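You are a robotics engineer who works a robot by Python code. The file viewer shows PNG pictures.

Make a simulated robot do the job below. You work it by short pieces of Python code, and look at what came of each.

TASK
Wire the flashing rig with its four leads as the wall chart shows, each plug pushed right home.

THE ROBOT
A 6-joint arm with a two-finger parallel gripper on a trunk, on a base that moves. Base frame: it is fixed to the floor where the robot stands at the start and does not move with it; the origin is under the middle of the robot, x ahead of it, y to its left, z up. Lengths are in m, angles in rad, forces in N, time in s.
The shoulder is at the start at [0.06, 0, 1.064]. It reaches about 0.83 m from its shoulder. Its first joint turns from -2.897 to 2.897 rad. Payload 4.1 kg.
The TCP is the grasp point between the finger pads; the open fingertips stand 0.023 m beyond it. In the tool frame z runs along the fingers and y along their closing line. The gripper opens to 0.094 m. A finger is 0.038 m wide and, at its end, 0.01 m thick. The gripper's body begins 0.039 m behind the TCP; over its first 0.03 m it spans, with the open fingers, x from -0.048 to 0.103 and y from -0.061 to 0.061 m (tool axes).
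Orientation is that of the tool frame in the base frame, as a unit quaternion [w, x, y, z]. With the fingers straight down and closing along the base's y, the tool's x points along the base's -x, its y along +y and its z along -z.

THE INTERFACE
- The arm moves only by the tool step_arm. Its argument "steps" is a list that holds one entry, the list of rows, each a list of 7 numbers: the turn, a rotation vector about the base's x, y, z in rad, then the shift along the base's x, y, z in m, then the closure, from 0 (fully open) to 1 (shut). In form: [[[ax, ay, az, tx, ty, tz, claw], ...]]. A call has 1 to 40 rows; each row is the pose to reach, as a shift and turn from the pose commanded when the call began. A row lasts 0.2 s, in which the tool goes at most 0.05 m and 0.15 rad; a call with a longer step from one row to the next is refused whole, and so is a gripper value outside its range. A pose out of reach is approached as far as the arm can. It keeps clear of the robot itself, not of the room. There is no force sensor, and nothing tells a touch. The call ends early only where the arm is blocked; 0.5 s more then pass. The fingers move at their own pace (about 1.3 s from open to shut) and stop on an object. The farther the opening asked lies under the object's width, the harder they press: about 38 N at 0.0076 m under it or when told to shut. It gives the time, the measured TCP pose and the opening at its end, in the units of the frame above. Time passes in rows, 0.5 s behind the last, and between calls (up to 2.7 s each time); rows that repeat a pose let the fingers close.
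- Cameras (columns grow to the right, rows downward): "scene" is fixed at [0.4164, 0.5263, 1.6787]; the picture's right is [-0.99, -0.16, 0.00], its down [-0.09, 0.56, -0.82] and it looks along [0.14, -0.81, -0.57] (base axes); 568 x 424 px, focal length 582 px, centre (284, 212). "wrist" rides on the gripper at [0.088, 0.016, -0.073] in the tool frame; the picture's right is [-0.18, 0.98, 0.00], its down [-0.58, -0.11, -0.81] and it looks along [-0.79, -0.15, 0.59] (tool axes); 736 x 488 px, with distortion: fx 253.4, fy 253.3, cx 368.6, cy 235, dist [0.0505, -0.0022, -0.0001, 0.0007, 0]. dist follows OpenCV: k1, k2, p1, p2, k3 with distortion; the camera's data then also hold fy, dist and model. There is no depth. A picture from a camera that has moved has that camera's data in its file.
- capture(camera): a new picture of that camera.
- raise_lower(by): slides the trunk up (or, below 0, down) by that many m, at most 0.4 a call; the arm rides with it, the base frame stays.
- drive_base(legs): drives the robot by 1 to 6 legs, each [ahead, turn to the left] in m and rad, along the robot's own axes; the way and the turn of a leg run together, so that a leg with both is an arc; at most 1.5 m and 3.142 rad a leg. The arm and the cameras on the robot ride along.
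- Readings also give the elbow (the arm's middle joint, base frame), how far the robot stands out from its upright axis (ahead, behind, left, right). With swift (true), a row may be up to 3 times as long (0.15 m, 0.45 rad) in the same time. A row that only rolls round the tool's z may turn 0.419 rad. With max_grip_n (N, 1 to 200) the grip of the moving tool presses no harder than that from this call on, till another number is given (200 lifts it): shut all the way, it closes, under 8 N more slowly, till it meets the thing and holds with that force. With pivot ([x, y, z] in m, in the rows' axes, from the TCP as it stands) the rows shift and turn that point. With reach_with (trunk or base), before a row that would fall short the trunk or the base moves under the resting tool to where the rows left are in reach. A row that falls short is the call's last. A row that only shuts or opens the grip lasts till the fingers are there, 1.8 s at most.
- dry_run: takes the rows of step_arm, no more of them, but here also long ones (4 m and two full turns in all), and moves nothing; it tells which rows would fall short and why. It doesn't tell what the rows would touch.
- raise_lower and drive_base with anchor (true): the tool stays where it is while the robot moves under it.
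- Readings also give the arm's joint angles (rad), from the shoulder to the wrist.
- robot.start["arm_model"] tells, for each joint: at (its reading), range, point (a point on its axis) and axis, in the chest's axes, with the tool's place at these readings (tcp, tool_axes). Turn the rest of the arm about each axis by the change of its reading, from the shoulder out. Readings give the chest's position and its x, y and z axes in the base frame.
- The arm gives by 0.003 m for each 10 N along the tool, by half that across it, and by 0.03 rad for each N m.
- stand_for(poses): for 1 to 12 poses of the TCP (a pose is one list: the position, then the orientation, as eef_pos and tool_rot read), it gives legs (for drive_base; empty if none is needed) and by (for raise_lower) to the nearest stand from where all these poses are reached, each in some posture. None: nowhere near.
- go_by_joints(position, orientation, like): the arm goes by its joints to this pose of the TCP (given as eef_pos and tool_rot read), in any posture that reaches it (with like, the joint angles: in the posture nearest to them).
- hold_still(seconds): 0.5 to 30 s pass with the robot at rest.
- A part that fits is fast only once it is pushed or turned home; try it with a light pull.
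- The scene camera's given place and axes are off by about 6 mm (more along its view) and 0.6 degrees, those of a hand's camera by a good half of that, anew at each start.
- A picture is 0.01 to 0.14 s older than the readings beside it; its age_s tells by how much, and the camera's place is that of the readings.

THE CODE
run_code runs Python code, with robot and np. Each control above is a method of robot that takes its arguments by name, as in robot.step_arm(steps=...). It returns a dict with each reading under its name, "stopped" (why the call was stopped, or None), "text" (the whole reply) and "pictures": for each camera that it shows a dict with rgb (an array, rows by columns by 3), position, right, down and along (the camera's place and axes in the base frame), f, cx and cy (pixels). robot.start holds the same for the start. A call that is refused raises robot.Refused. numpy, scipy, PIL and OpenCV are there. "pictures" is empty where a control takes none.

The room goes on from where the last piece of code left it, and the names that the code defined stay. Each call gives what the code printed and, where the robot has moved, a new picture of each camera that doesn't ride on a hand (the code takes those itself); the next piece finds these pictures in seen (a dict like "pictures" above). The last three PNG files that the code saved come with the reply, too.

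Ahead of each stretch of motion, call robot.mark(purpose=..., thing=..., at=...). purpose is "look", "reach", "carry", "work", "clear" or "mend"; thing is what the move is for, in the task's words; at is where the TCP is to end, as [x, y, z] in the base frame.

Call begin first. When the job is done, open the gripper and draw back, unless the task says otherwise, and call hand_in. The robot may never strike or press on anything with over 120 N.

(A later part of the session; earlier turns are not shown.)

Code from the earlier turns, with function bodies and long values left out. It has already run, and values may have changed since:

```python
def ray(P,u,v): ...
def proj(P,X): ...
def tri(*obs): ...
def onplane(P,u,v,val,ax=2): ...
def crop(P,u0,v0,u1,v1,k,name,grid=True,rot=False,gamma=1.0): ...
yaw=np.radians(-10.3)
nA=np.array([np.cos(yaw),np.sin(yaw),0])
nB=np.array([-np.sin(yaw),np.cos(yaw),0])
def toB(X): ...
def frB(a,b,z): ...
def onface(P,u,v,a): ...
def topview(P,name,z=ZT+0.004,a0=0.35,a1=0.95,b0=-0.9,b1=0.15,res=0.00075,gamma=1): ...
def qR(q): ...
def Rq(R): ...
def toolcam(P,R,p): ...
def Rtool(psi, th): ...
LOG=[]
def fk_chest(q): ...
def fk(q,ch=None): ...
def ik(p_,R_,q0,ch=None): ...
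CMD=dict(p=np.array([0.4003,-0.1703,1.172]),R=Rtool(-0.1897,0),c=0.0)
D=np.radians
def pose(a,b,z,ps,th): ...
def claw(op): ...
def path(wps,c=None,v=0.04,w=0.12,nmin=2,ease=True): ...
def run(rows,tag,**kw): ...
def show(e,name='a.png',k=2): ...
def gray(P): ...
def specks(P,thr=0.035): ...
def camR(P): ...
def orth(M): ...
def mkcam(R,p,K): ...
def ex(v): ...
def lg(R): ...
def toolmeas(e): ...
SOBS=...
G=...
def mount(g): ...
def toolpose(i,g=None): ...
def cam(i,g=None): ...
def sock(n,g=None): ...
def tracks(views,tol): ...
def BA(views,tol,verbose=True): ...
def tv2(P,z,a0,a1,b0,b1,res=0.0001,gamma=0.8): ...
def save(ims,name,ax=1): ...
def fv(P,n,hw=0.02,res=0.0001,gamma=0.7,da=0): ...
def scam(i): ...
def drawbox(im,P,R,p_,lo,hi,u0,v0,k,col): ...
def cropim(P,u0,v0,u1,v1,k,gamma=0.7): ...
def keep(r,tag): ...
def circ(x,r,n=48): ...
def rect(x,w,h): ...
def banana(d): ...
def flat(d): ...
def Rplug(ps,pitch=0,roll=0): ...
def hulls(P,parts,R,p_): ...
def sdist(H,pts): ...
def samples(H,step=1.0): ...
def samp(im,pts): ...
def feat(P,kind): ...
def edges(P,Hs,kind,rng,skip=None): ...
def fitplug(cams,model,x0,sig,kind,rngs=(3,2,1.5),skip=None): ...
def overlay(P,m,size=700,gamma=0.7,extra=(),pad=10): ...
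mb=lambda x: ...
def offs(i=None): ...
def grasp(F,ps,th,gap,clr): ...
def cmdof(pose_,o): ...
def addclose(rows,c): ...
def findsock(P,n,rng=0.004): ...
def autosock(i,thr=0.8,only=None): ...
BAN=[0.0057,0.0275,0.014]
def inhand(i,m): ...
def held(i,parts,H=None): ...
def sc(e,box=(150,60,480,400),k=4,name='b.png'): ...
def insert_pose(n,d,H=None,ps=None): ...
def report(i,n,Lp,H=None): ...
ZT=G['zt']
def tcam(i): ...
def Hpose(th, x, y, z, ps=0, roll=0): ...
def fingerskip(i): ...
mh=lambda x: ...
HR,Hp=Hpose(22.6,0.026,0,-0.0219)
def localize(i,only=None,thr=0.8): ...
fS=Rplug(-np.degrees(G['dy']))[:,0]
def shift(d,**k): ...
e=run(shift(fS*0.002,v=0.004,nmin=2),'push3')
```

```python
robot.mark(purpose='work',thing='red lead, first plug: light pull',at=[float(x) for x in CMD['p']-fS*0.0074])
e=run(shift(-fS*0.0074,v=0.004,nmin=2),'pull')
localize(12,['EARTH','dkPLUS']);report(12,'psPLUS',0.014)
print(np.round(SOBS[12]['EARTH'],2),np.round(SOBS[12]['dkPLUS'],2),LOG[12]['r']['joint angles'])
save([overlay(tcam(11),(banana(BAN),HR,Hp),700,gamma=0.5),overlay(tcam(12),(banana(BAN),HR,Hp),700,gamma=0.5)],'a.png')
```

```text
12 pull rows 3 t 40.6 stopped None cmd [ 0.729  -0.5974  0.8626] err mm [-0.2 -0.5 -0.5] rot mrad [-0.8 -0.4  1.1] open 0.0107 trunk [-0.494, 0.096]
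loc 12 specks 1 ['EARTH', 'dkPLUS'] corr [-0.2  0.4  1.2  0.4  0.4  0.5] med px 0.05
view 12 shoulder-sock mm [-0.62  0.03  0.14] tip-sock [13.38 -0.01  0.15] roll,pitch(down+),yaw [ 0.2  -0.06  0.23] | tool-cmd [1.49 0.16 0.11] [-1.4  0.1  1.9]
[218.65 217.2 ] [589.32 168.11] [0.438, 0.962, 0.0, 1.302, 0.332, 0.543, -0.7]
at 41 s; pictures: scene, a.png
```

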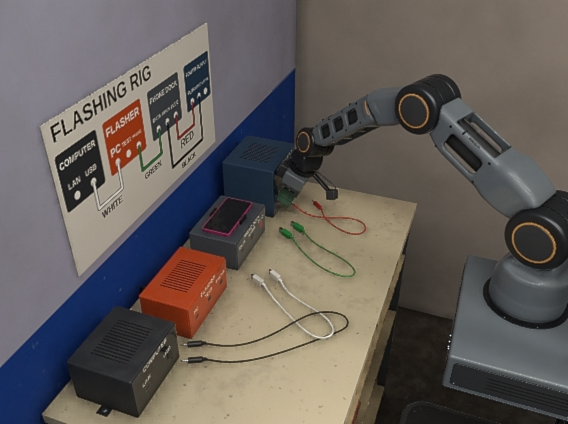

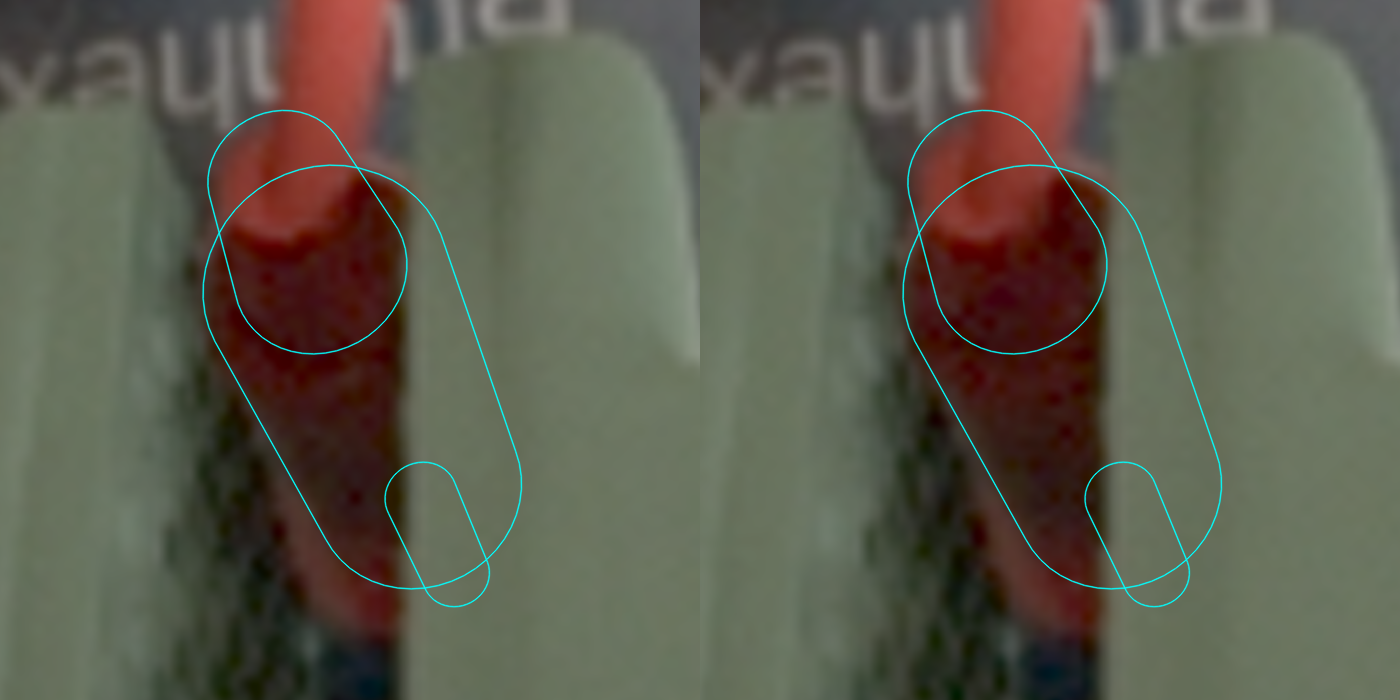

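```python
crop(cam(8),425,0,645,130,7,'a.png',gamma=0.6)
crop(cam(9),425,0,645,130,7,'b.png',gamma=0.6)
crop(cam(7),425,30,645,160,7,'c.png',gamma=0.6)
```

```text
at 41 s; pictures: a.png, b.png, c.png
```

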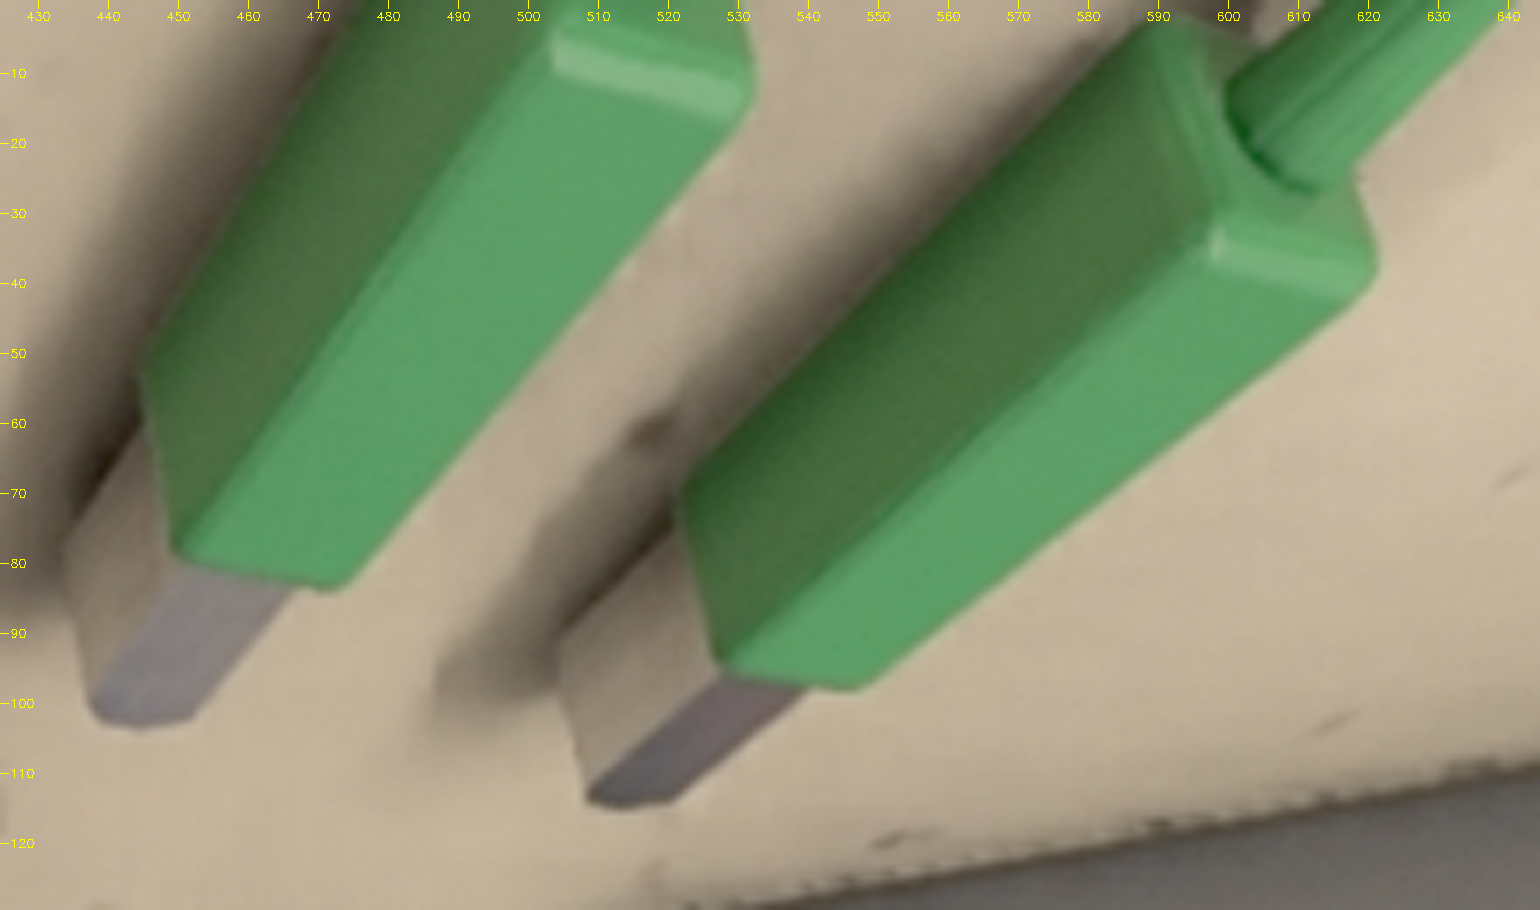

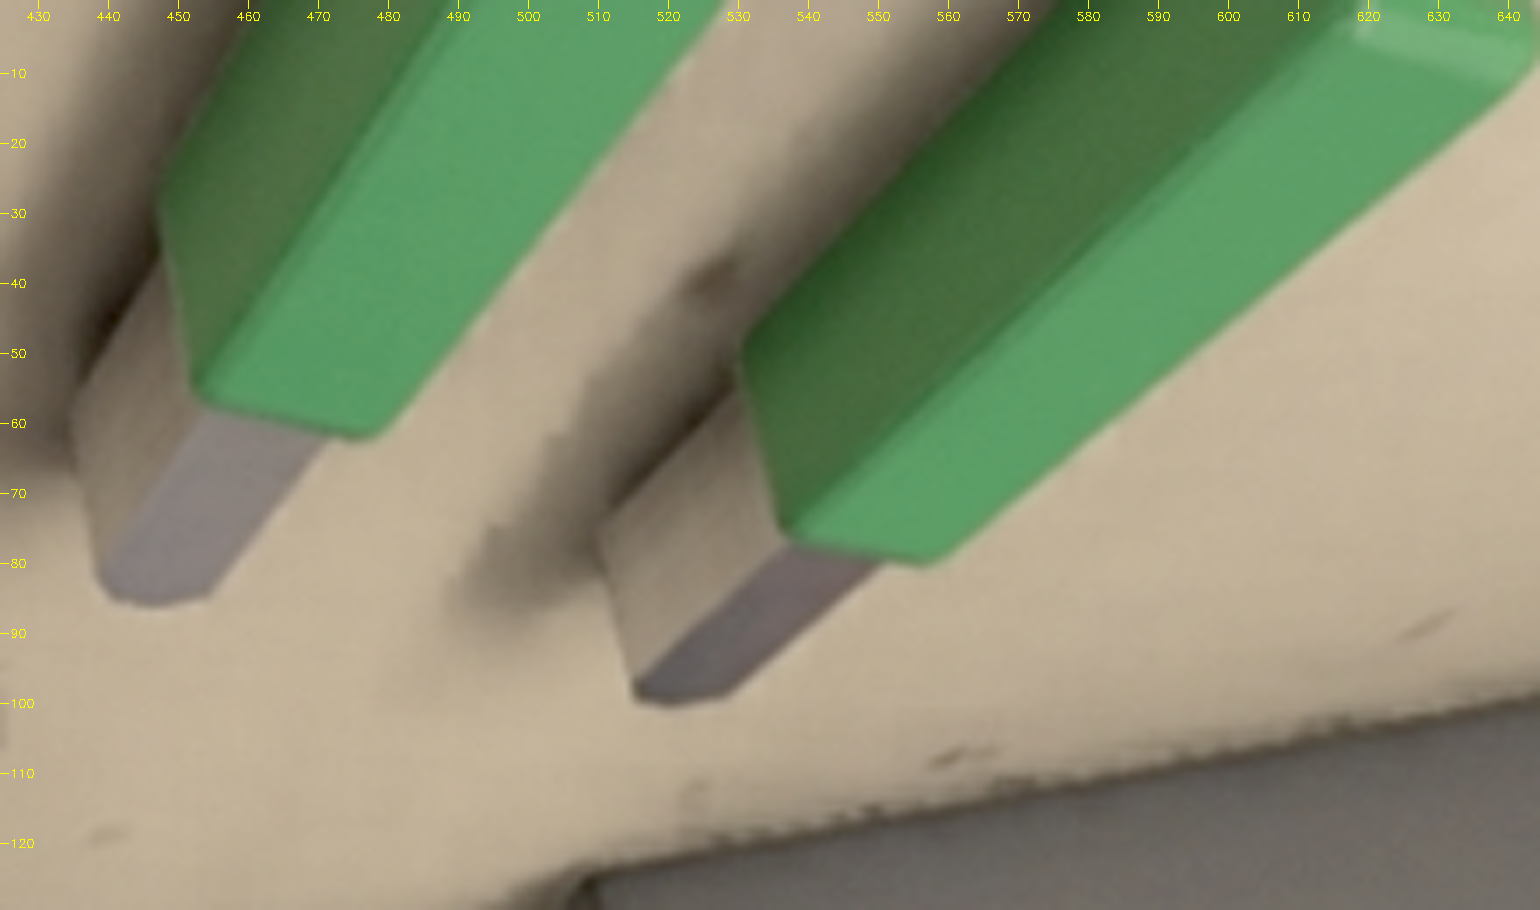

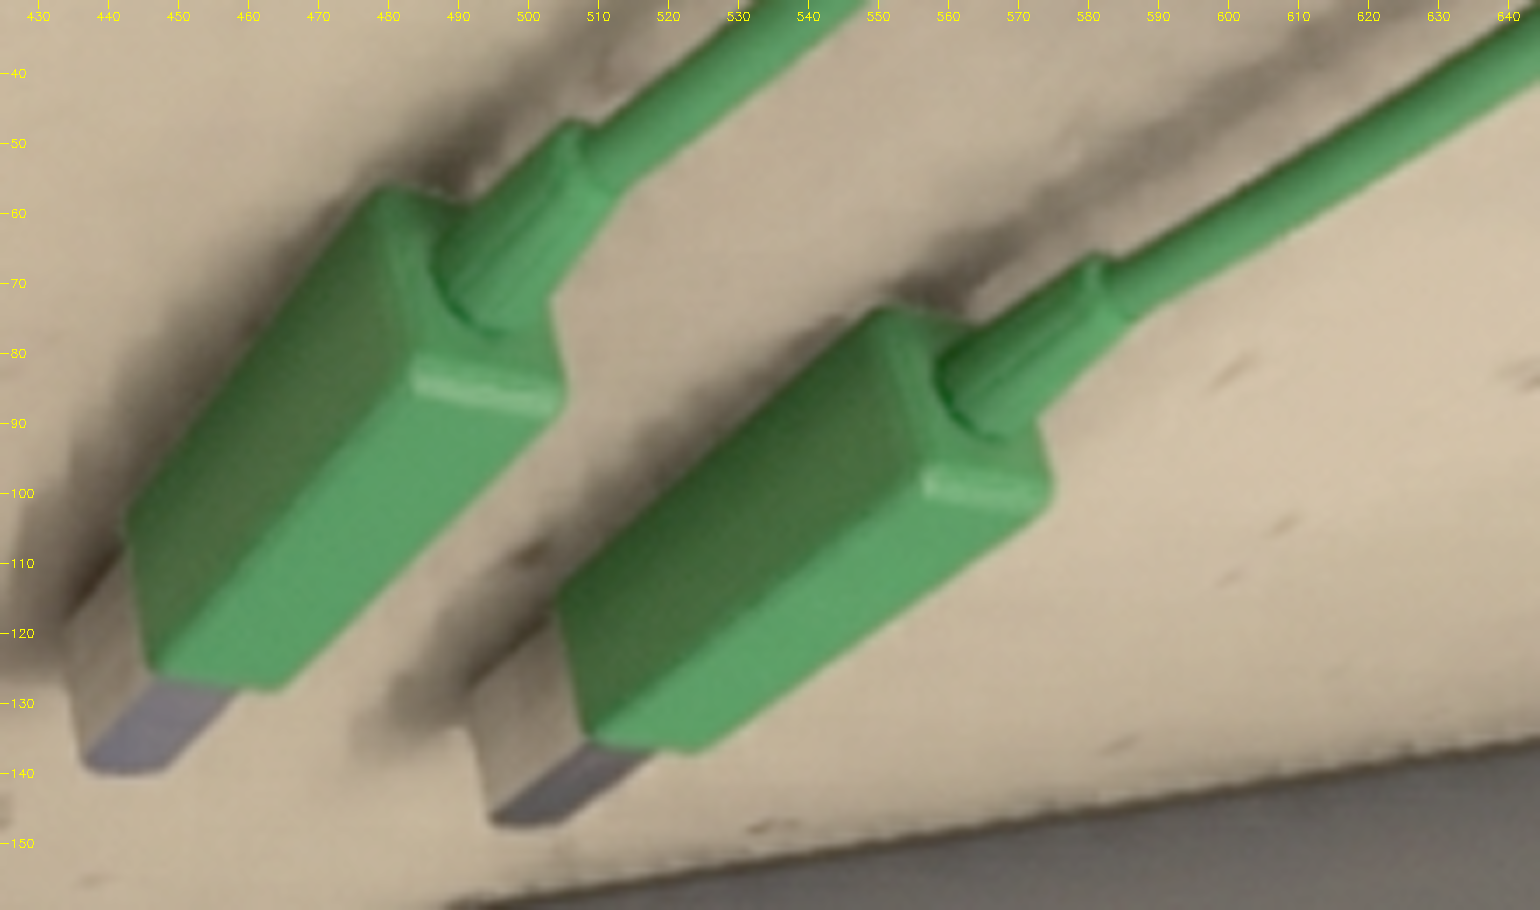

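```python
mg=lambda x:(flat([x[6],x[7],x[8],0.0080,0.0116,0.011]),Rplug(x[3],x[4],x[5]),frB(x[0],x[1],ZT+x[2]))
xg2=fitplug([cam(7),cam(3),cam(4),cam(8)],mg,[0.695,-0.5515,0.0075,-30,0,0,0.011,0.015,0.028],[.003,.003,.001,5,2,3,.002,.002,.003],'green',rngs=(6,4,2,1.5))
xg1=fitplug([cam(7),cam(3),cam(4),cam(8)],mg,[0.7145,-0.5165,0.0075,-30,0,0,0.011,0.015,0.028],[.003,.003,.001,5,2,3,.002,.002,.003],'green',rngs=(6,4,2,1.5))
save([overlay(cam(7),mg(xg2),600),overlay(cam(8),mg(xg1),600),overlay(cam(4),mg(xg1),600)],'a.png')
localize(6)
save([tv2(scam(12),ZT+0.004,0.42,0.78,-0.75,0.0,0.0005)],'b.png')
save([tv2(scam(12),ZT+0.016,0.64,0.74,-0.39,-0.29,0.00015),tv2(scam(6),ZT+0.016,0.64,0.74,-0.39,-0.29,0.00015)],'c.png')
```

```text
fit [  0.6941  -0.5493   0.0075 -26.6998  -1.0967   1.8134   0.0128   0.0136   0.0274] n [152, 50, 56, 190] med px 0.07
fit [  0.7121  -0.5138   0.0077 -27.2409  -0.1906  -0.0611   0.0123   0.014    0.027 ] n [153, 61, 72, 228] med px 0.09
loc 6 specks 6 ['DATA', 'dkMINUS', 'dkPLUS', 'psPLUS', 'EARTH'] corr [ 0.8  0.3  0.7 -0.1  0.1 -0.5] med px 0.06
at 41 s; pictures: a.png, b.png, c.png
```

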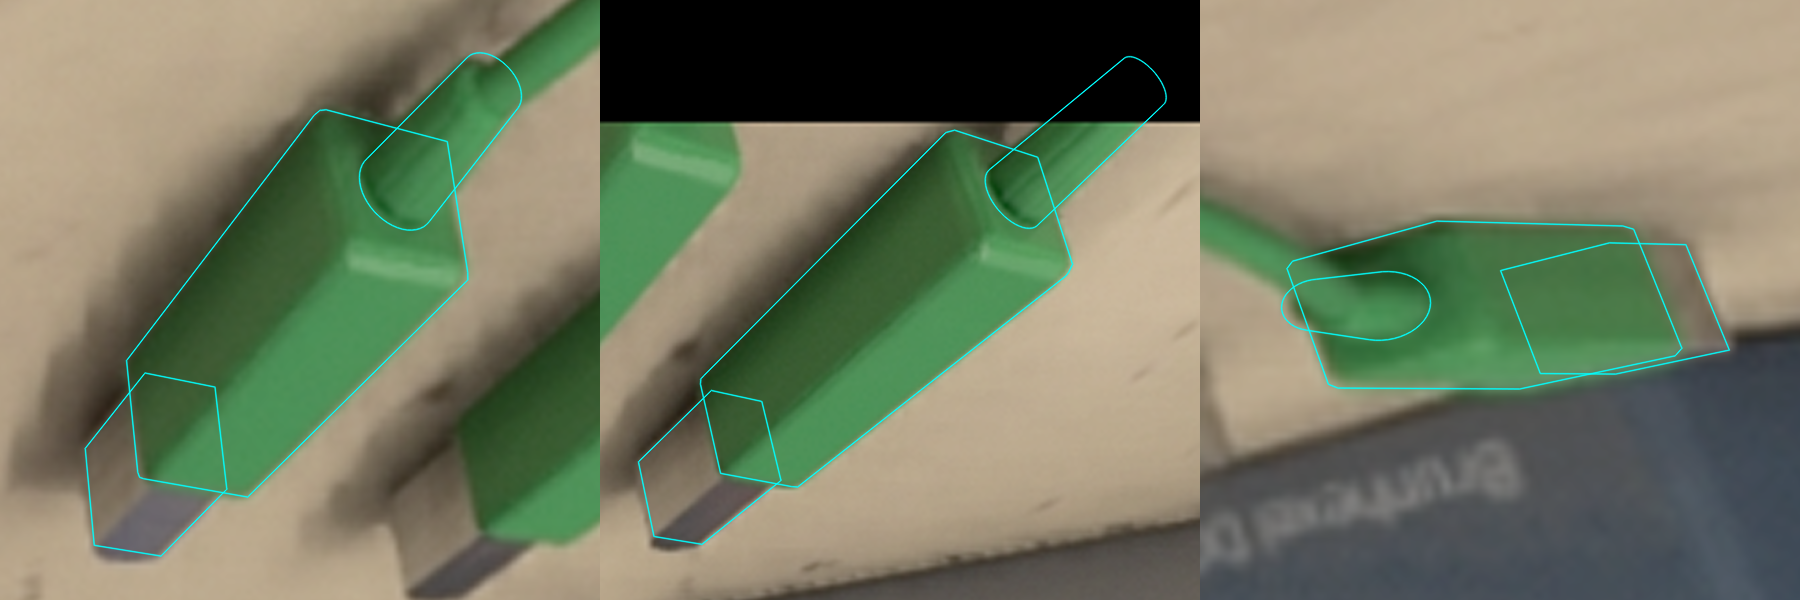

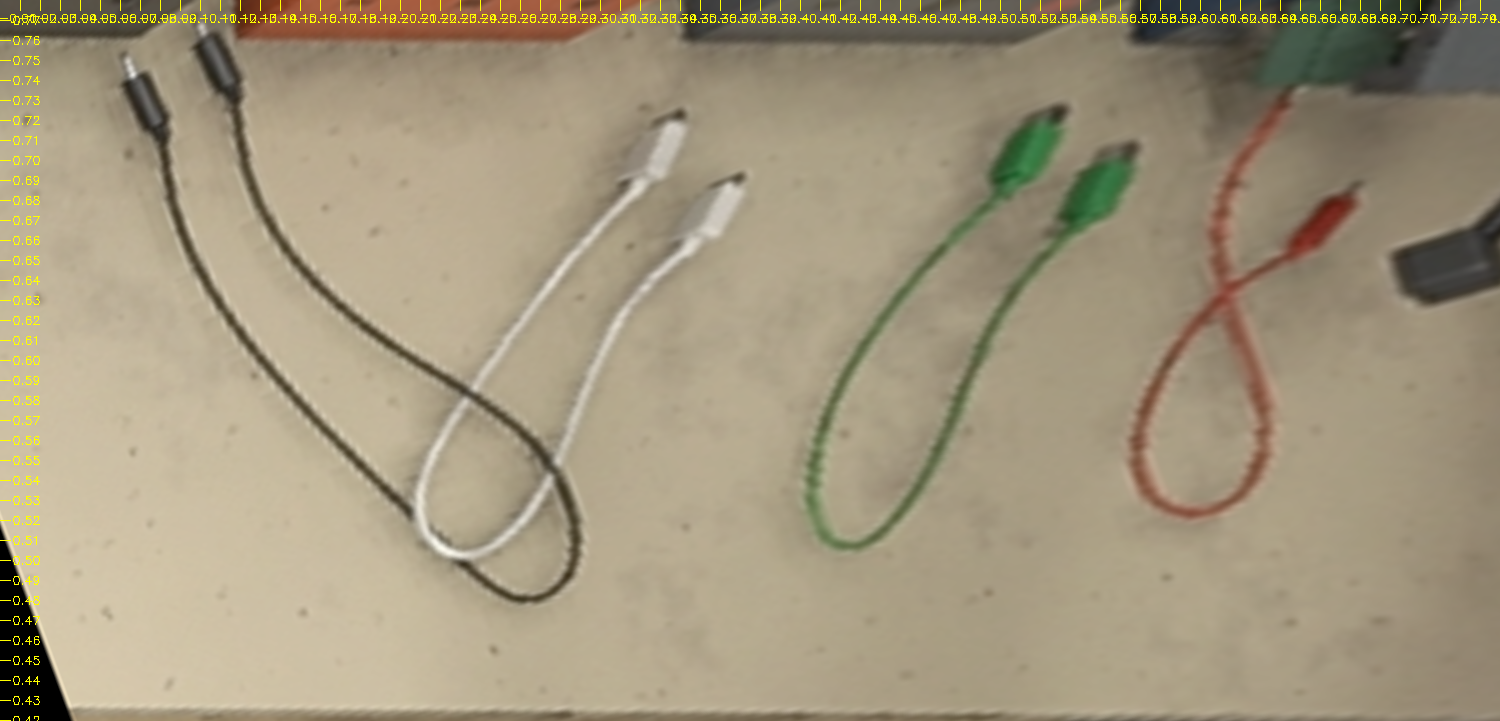

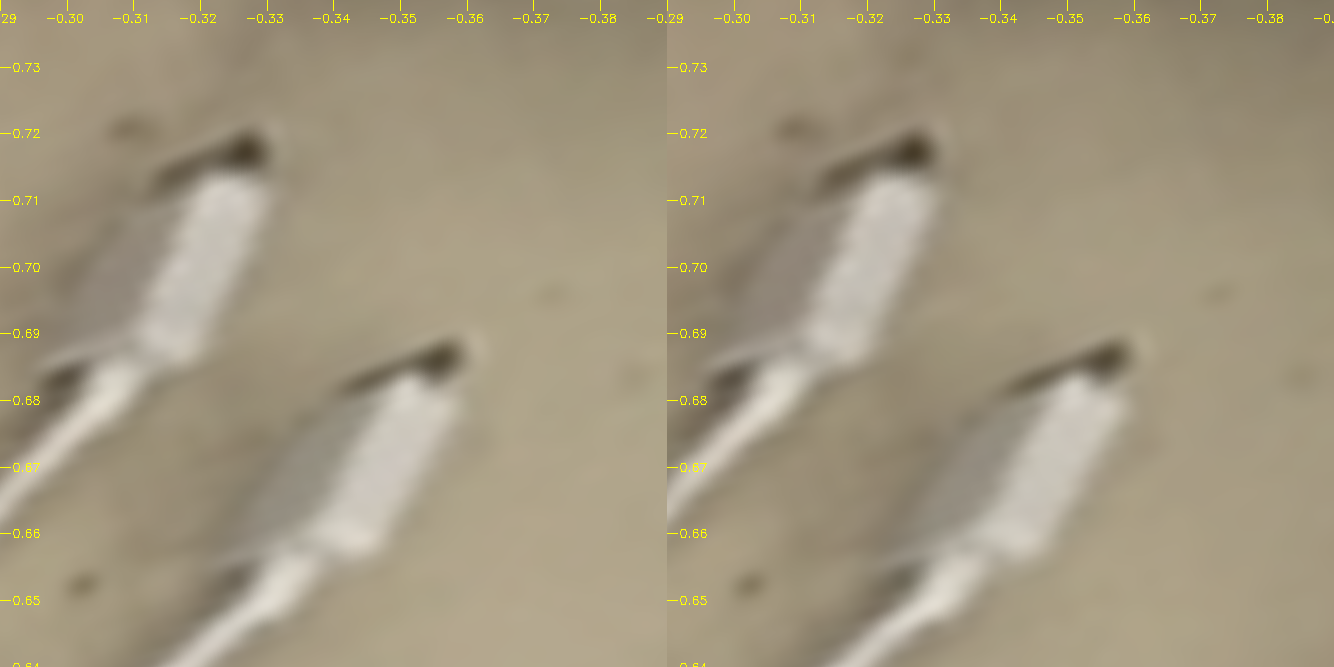

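```python
def seq(*parts):
    """chain pieces (functions giving rows from the running commanded pose) into one list of rows"""
    save_=dict(CMD);out=[]
    for f in parts:
        rows=np.atleast_2d(f());p0_,R0_=CMD['p'].copy(),CMD['R'].copy()
        for r_ in rows:
            R=ex(r_[:3])@R0_;p_=p0_+r_[3:6];out.append(np.r_[lg(R@save_['R'].T),p_-save_['p'],r_[6]])
        CMD.update(p=p_,R=R,c=float(rows[-1,6]))
    CMD.update(save_);return np.array(out)
def grip(c): return lambda:np.r_[np.zeros(6),c]
def local(F,ps,x,y,z,th):
    R=Rplug(ps);p_=F+R[:,0]*x+R[:,1]*y;p_[2]=z;return p_,Rtool(yaw+D(ps),D(th))
Fw1=frB(0.712,-0.3255,ZT+0.008)
prew=local(Fw1,-21,-0.022,0.006,ZT+0.023+0.04,2)
robot.mark(purpose='clear',thing='red lead, first plug',at=[float(x) for x in frB(0.70,-0.59,0.91)])
e=run(grip(claw(0.028))()[None],'release r2')
robot.mark(purpose='reach',thing='white lead, first plug',at=[float(x) for x in prew[0]])
e=run(path([pose(0.708,-0.59,0.895,0,21),pose(0.68,-0.46,0.905,-10,10),prew],c=claw(0.03)),'pre w1')
localize(14);show(e);sc(e,(200,140,400,340),7)
```

```text
13 release r2 rows 1 t 41.7 stopped None cmd [ 0.729  -0.5974  0.8626] err mm [ 0.7 -0.8  0.6] rot mrad [-0.8 -0.4  1.1] open 0.0283 trunk [-0.494, 0.096]
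14 pre w1 rows 11 t 44.5 stopped None cmd [ 0.6936 -0.312   0.8636] err mm [-0.1  1.  -0.5] rot mrad [-3.  -4.1 -0.4] open 0.0297 trunk [-0.494, 0.096]
loc 14 specks 13 ['TEST', 'PHONE', 'EARTH'] corr [ 0.7  1.7 -0.6 -0.1 -0.5 -0.2] med px 0.24
at 45 s; pictures: scene, a.png, b.png
```

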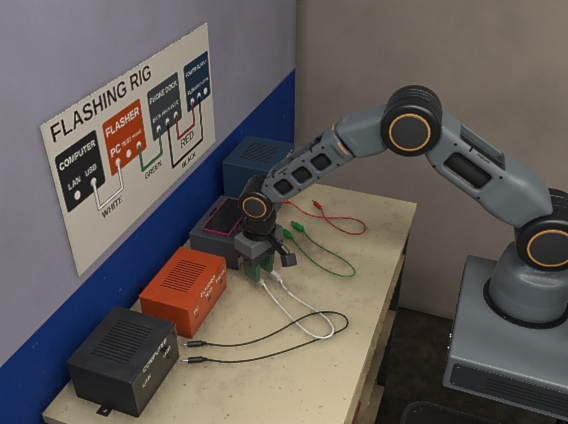

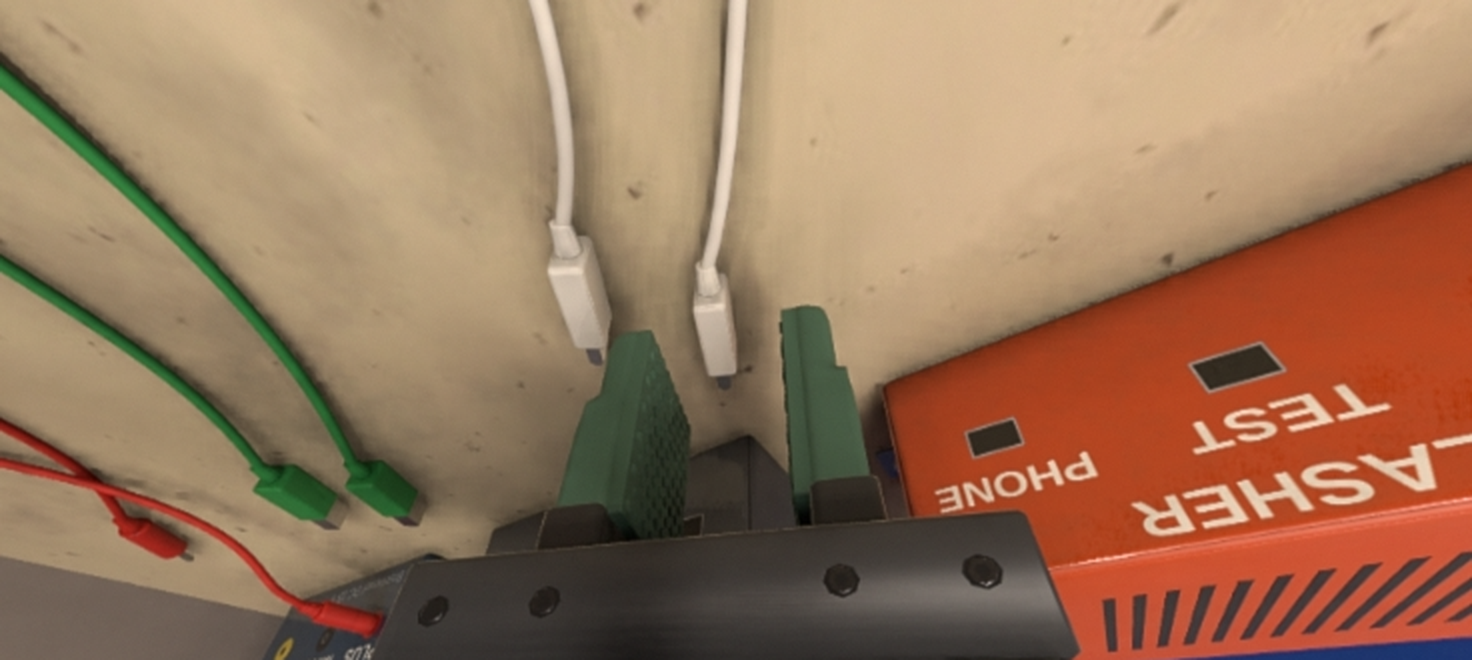

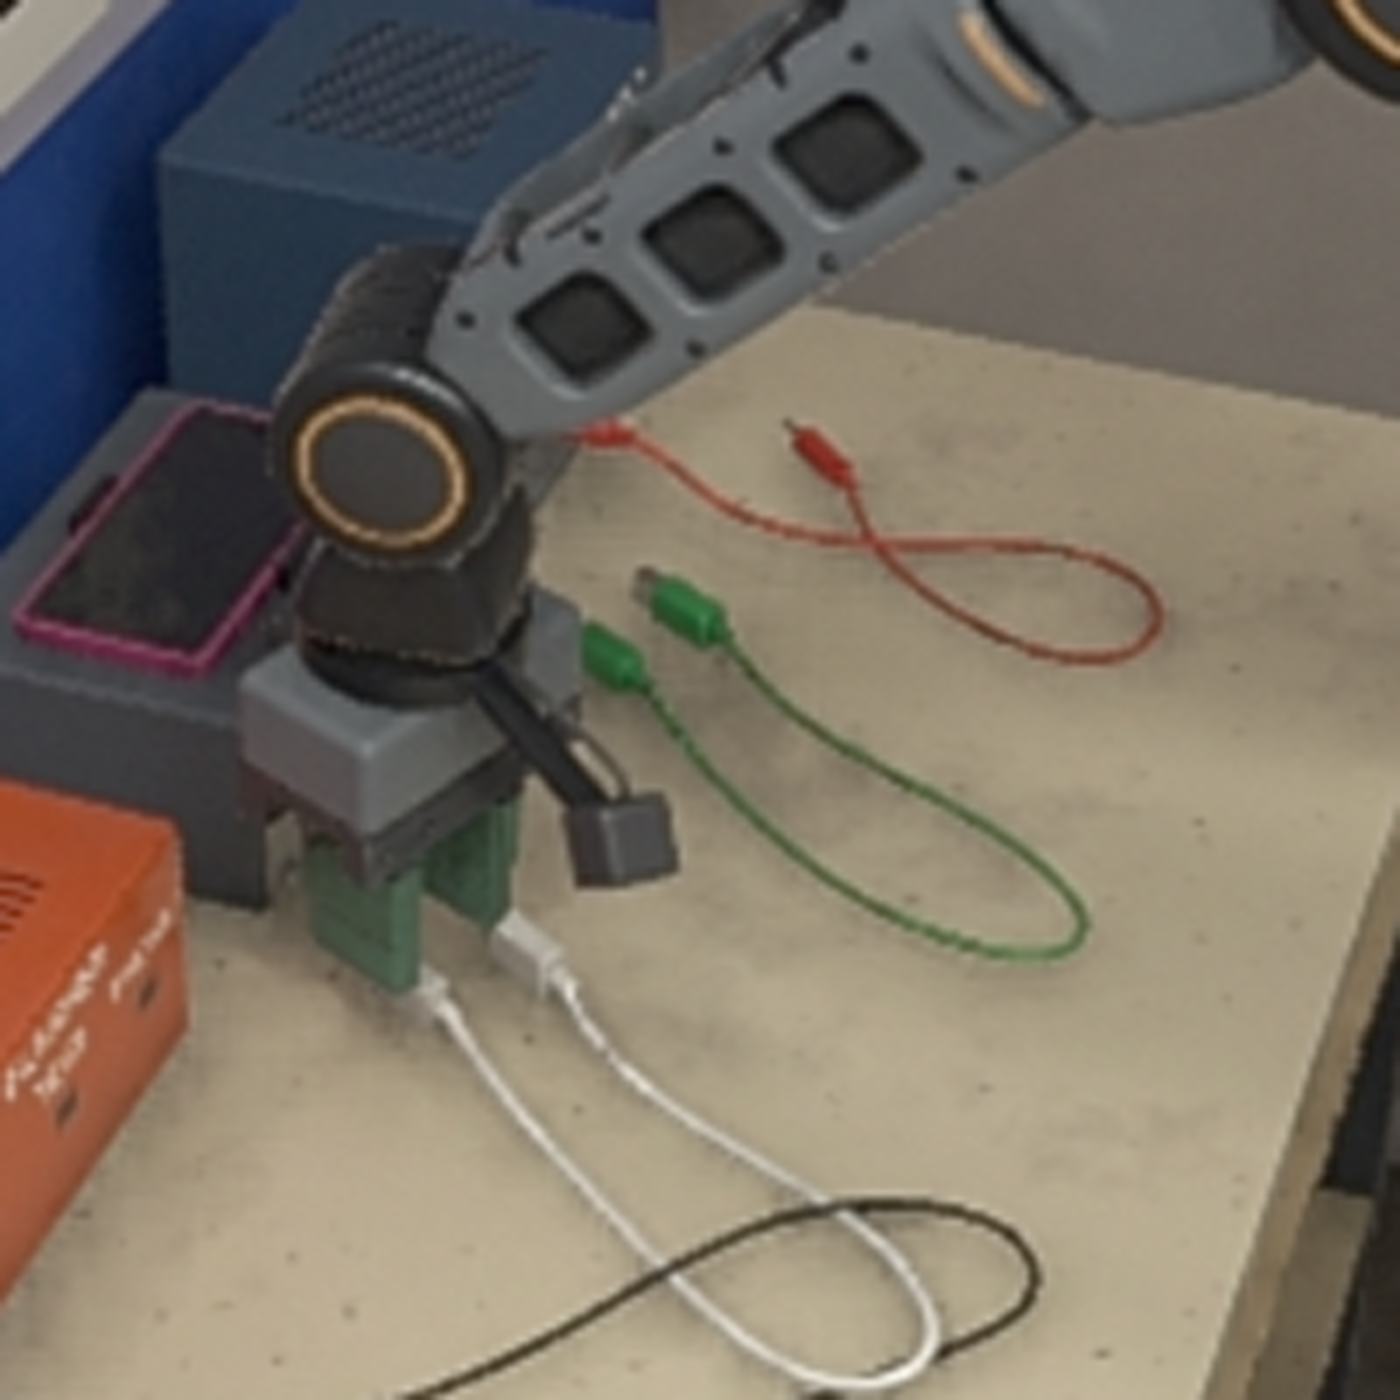

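```python
autosock(14,only=['TEST','PHONE','EARTH'])
V=[0,1,2,3,4,5,6,7,8,14,'S'];BA(V,0.0025,False);BA(V,0.0015);ZT=G['zt']
WH=[0.016,0.0085,0.028,0.012,0.0045,0.012]
mw=lambda x:(flat([x[6],x[7],x[8],0.0045,0.012,0.012]),Rplug(x[3],x[4],x[5]),frB(x[0],x[1],ZT+x[2]))
sg=[.003,.003,.0005,5,1,1,.002,.001,.003]
xw1=fitplug([cam(14),cam(6),scam(12)],mw,[0.712,-0.3255,0.008,-21,0,0,0.0085,0.016,0.028],sg,'white',rngs=(4,3,2,1.5))
xw2=fitplug([cam(14),cam(6),scam(12)],mw,[0.681,-0.354,0.008,-26,0,0,0.0085,0.016,0.028],sg,'white',rngs=(4,3,2,1.5))
save([overlay(cam(14),mw(xw1),600,1),overlay(cam(14),mw(xw2),600,1),overlay(scam(12),mw(xw1),600,1)],'a.png')
```

```text
14 TEST score 0.99 db 0.31 dz 0.04 mm
   14 PHONE score 0.98 db -0.03 dz -0.04 mm
   14 EARTH score 0.93 db -0.97 dz -0.34 mm
(0, 'sp') (11, 0.07)
(0, 'so') [[0.1, -0.1], [0.2, -0.1], [-0.1, -0.0], [0.1, -0.0], [0.0, 0.2], [-0.1, 0.0], [0.1, 0.0]]
(1, 'sp') (45, 0.07)
(1, 'so') [[0.0, 0.0], [0.2, 0.1], [0.1, 0.1], [0.0, 0.1], [0.0, 0.1], [0.3, 0.0], [0.2, 0.1]]
(2, 'sp') (32, 0.07)
(2, 'so') [[-0.0, -0.0], [0.1, -0.1], [0.0, 0.0], [0.0, -0.2], [0.0, 0.0]]
(3, 'sp') (27, 0.08)
(3, 'so') [[0.0, 0.0], [-0.0, 0.1], [0.0, -0.0]]
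(4, 'sp') (5, 0.08)
(4, 'so') [[-0.0, -0.0], [-0.1, 0.0], [-0.0, -0.1]]
(5, 'sp') (25, 0.1)
(5, 'so') [[-0.1, -0.0], [0.1, -0.1], [-0.0, 0.0]]
(6, 'sp') (9, 0.07)
(6, 'so') [[-0.1, -0.0], [-0.0, -0.2], [-0.0, -0.1], [-0.0, 0.0], [-0.0, 0.1]]
(7, 'sp') (20, 0.07)
(7, 'so') [[-0.0, 0.1], [0.1, -0.1], [-0.0, 0.0]]
(8, 'sp') (15, 0.08)
(8, 'so') [[0.0, -0.0], [-0.1, 0.1]]
(14, 'sp') (21, 0.09)
(14, 'so') [[-0.1, 0.0], [0.0, 0.0], [-0.0, 0.0]]
('S', 'sp') (37, 0.09)
('S', 'so') [[0.2, 0.5], [0.4, 0.3], [0.3, 0.2], [0.3, 0.4], [0.4, -0.1], [0.5, 0.1], [0.4, 0.0], [0.2, 0.1]]
f [[0.3, -0.2], [0.1, 0.7], [-1.2, -0.7], [0.2, 0.0], [0.1, 0.1], [0.0, 0.5], [0.5, -0.3], [0.5, -0.0], [-0.2, -0.1], [-0.4, -0.8], [-0.3, 0.6]]
m [ 3.2233 -3.4491 -4.7534  4.3277  4.0468 -5.1857] sd [0.8459 0.9884 0.7832 0.3159 0.1555 0.6204]
sc [ -1.0054  -0.531   -6.4166  -3.5955 -10.399  -11.4576]
zt,A,dy,zs [0.8008 0.7585 0.0052 0.8408] [0.0007 0.0004 0.0012 0.0007] h 0.04004556951917204
sb [-0.0325 -0.1473 -0.2021 -0.2571 -0.3721 -0.4271 -0.4822 -0.5974 -0.6478 -0.6977] [-0.1148 -0.0548 -0.0549 -0.115  -0.055  -0.0551 -0.1152 -0.0504 -0.0499]
fg [ 0.0184  0.0221 -0.0286  0.001 ]
0 [-1.3  1.   1.4 -0.   0.1 -0. ]
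1 [-0.4 -0.1 -0.4  0.1  0.1  0.2]
2 [-0.8 -0.2  0.6  0.1  0.   0.1]
3 [-1.6  1.3 -1.3  0.   0.3 -0. ]
4 [ 2.   0.2 -0.6  0.3 -1.   0.2]
5 [-0.8 -0.1  0.4  0.2  0.1  0.2]
6 [ 0.7  0.1  0.7  0.1  0.3 -0.3]
7 [ 1.  -0.5  0.5 -0.7 -0.   0.1]
8 [-0.2 -0.6  0.2 -0.2  0.2 -0.1]
14 [ 0.1  1.8  0.1 -0.  -0.4 -0.2]
fit [  0.7125  -0.3265   0.0085 -25.1457  -1.5764  -0.831    0.0092   0.0158   0.0273] n [96, 21, 16] med px 0.15
fit [  0.6812  -0.3543   0.0094 -30.8901  -0.6768   0.0163   0.0092   0.0159   0.0272] n [104, 36, 17] med px 0.14
at 45 s; pictures: a.png
```

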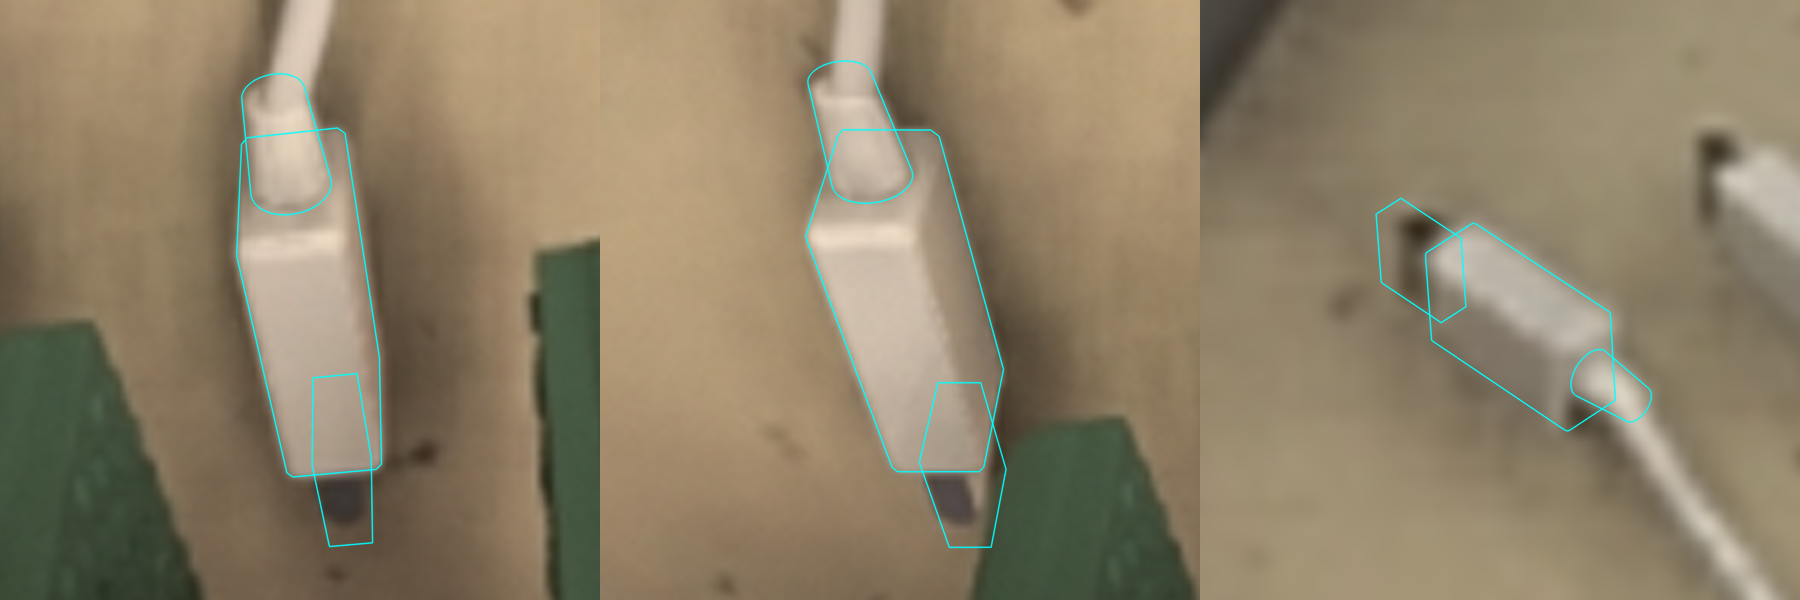

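```python
BOX={'comp':(-0.0675,0.0825,0.901),'flash':(-0.287,-0.117,0.887),'dock':(-0.512,-0.342,0.883),'ps':(-0.7275,-0.5675,0.941)}
def boxpts(lo,hi,st=0.003):
    g=[np.linspace(l,h,max(2,int(np.ceil((h-l)/st))+1)) for l,h in zip(lo,hi)]
    X=np.stack(np.meshgrid(*g,indexing='ij'),-1).reshape(-1,3);return X[(np.isclose(X,lo)|np.isclose(X,hi)).sum(1)>=1]
BODY={'rail':boxpts((-0.025,-0.058,-0.095),(0.025,0.058,-0.039)),'block':boxpts((-0.048,-0.018,-0.08),(-0.025,0.018,-0.046)),'cam':boxpts((0.075,0,-0.095),(0.112,0.034,-0.06))}
def handpts(op):
    F=np.r_[boxpts((-0.019,op/2,0.003),(0.019,op/2+0.010,0.023),0.0015),boxpts((-0.019,op/2,-0.039),(0.019,op/2+0.015,0.003),0.002)]
    return dict(BODY,fingers=np.r_[F,F*[1,-1,1]])
def clear(p_,R,op,extra=None):
    out={}
    for k,Q in handpts(op).items():
        X=Q@R.T+p_;a=X@nA;b=X@nB;z=X[:,2];a=a-G['dy']*(b+0.36)
        for n,(b0,b1,zt) in BOX.items():
            d=np.c_[G['A']-a,np.maximum(b0-b,b-b1),z-zt];out[k,n]=float((np.linalg.norm(np.maximum(d,0),axis=1)+np.minimum(d.max(1),0)).min())
        out[k,'bench']=float(z.min()-ZT)
        for n,(Y,r_) in (extra or {}).items():
            from scipy.spatial import cKDTree
            out[k,n]=float(cKDTree(X).query(Y)[0].min()-r_)
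    return out
def checkrows(rows,extra=None,n=4,op=None):
    best={}
    for r_ in rows:
        for k,v in clear(CMD['p']+r_[3:6],ex(r_[:3])@CMD['R'],op or 0.094*(1-r_[6]),extra).items(): best[k]=min(best.get(k,9),v)
    print('clearance mm',[(k,round(1000*v,1)) for k,v in sorted(best.items(),key=lambda t:t[1])[:n]])
def flick(F,ps,w,h1,side,op,x=-0.022,th=2,aend=6,n=4):
    """side +1: tip to the plug's left. poses of the tool"""
    rad=np.hypot(w,h1);a0=-np.degrees(np.arctan2(w,h1));zc=0.023*np.cos(D(th))-(-0.0137-x)*np.sin(D(th))
    P=[(-w/2-0.003,h1-0.0005)]+[(w/2+rad*np.sin(D(a)),rad*np.cos(D(a))) for a in np.linspace(a0,aend,n+1)]
    return [local(F,ps,x,side*(y+op/2),ZT+z+zc,th) for y,z in P]
def rowsto(poses,c=None): return np.array([np.r_[lg(R@CMD['R'].T),p_-CMD['p'],CMD['c'] if c is None else c] for p_,R in poses])
o=offs(14);fl=[cmdof(q,o) for q in flick(mw(xw1)[2],xw1[3],0.0092,0.011,+1,0.03)]
rows=seq(lambda:path([fl[0]],v=0.018),lambda:rowsto(fl[1:]))
checkrows(rows)
robot.mark(purpose='work',thing='white lead, first plug: tip it flat to match the slot',at=[float(x) for x in fl[-1][0]])
e=run(rows,'flick w1');localize(15,['TEST','PHONE']);show(e)
```

```text
clearance mm [(('fingers', 'bench'), 10.2), (('rail', 'flash'), 11.6), (('block', 'flash'), 17.2), (('block', 'dock'), 23.8)]
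15 flick w1 rows 8 t 46.5 stopped None cmd [ 0.7013 -0.2988  0.8383] err mm [0.5 0.2 0.3] rot mrad [-1.6 -2.2  3. ] open 0.0297 trunk [-0.494, 0.096]
loc 15 specks 18 ['TEST'] corr [ 1.1  0.8  0.5 -0.4  0.2 -0.5] med px 0.11
at 47 s; pictures: scene, a.png
```

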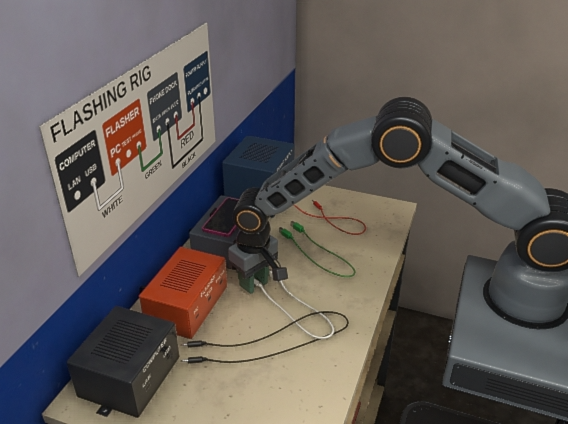

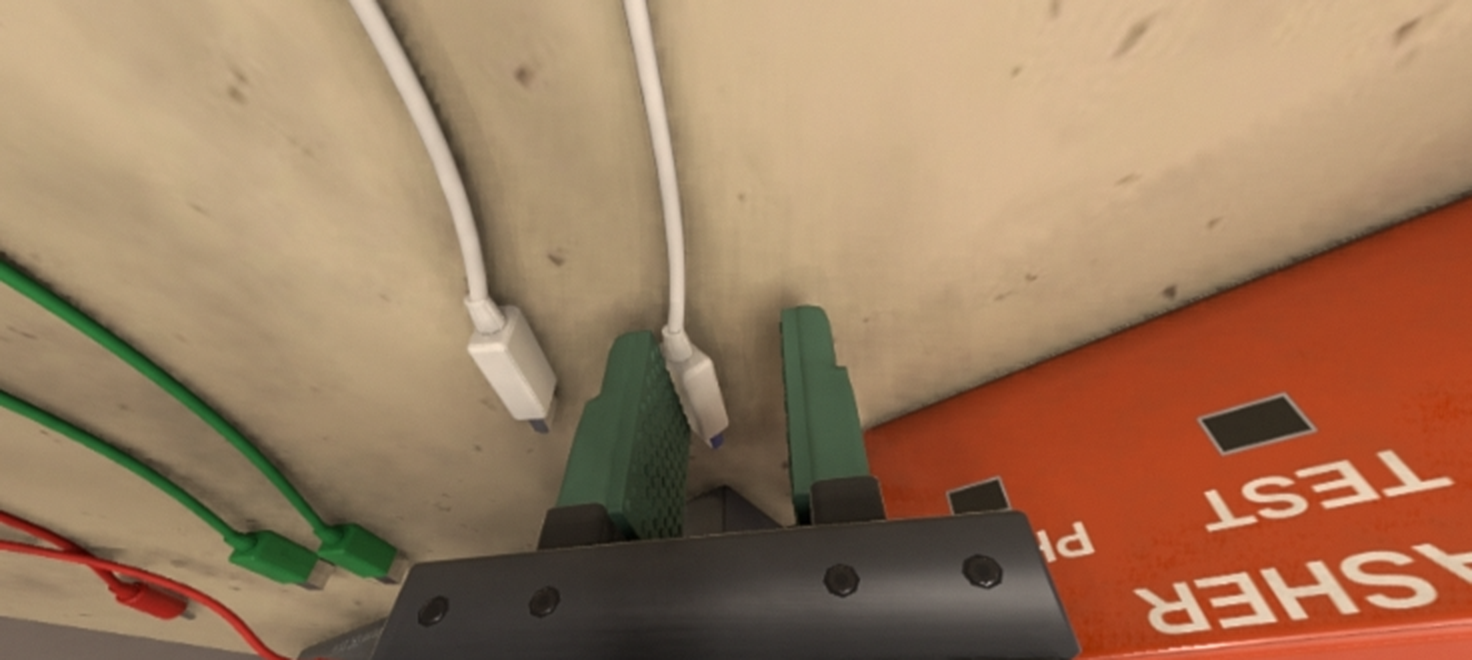

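```python
def recap(i):
    LOG[i]['P0']=LOG[i].get('P0',LOG[i]['P']);P=robot.capture(camera='wrist')['pictures']['wrist'];LOG[i]['P']=dict(LOG[i]['P'],rgb=P['rgb']);LOG[i]['S']=robot.capture(camera='scene')['pictures']['scene']
old=cam(15);recap(15)
x=np.array(xw1);F=frB(x[0],x[1],ZT);Rp=Rplug(x[3]);piv=F+Rp[:,1]*0.0046
def tipped(al):
    R=Rp@ex([-D(al),0,0]);return flat([0.0092,0.016,0.0273,0.0045,0.012,0.009]),R,piv+R@[0,-0.0046,0.008]
save([cropim(old,315,145,385,235,10,1),cropim(cam(15),315,145,385,235,10,1)],'a.png')
save([overlay(cam(15),tipped(a),500,1) for a in(35,45,55)],'b.png')
```

```text
at 47 s; pictures: a.png, b.png
```

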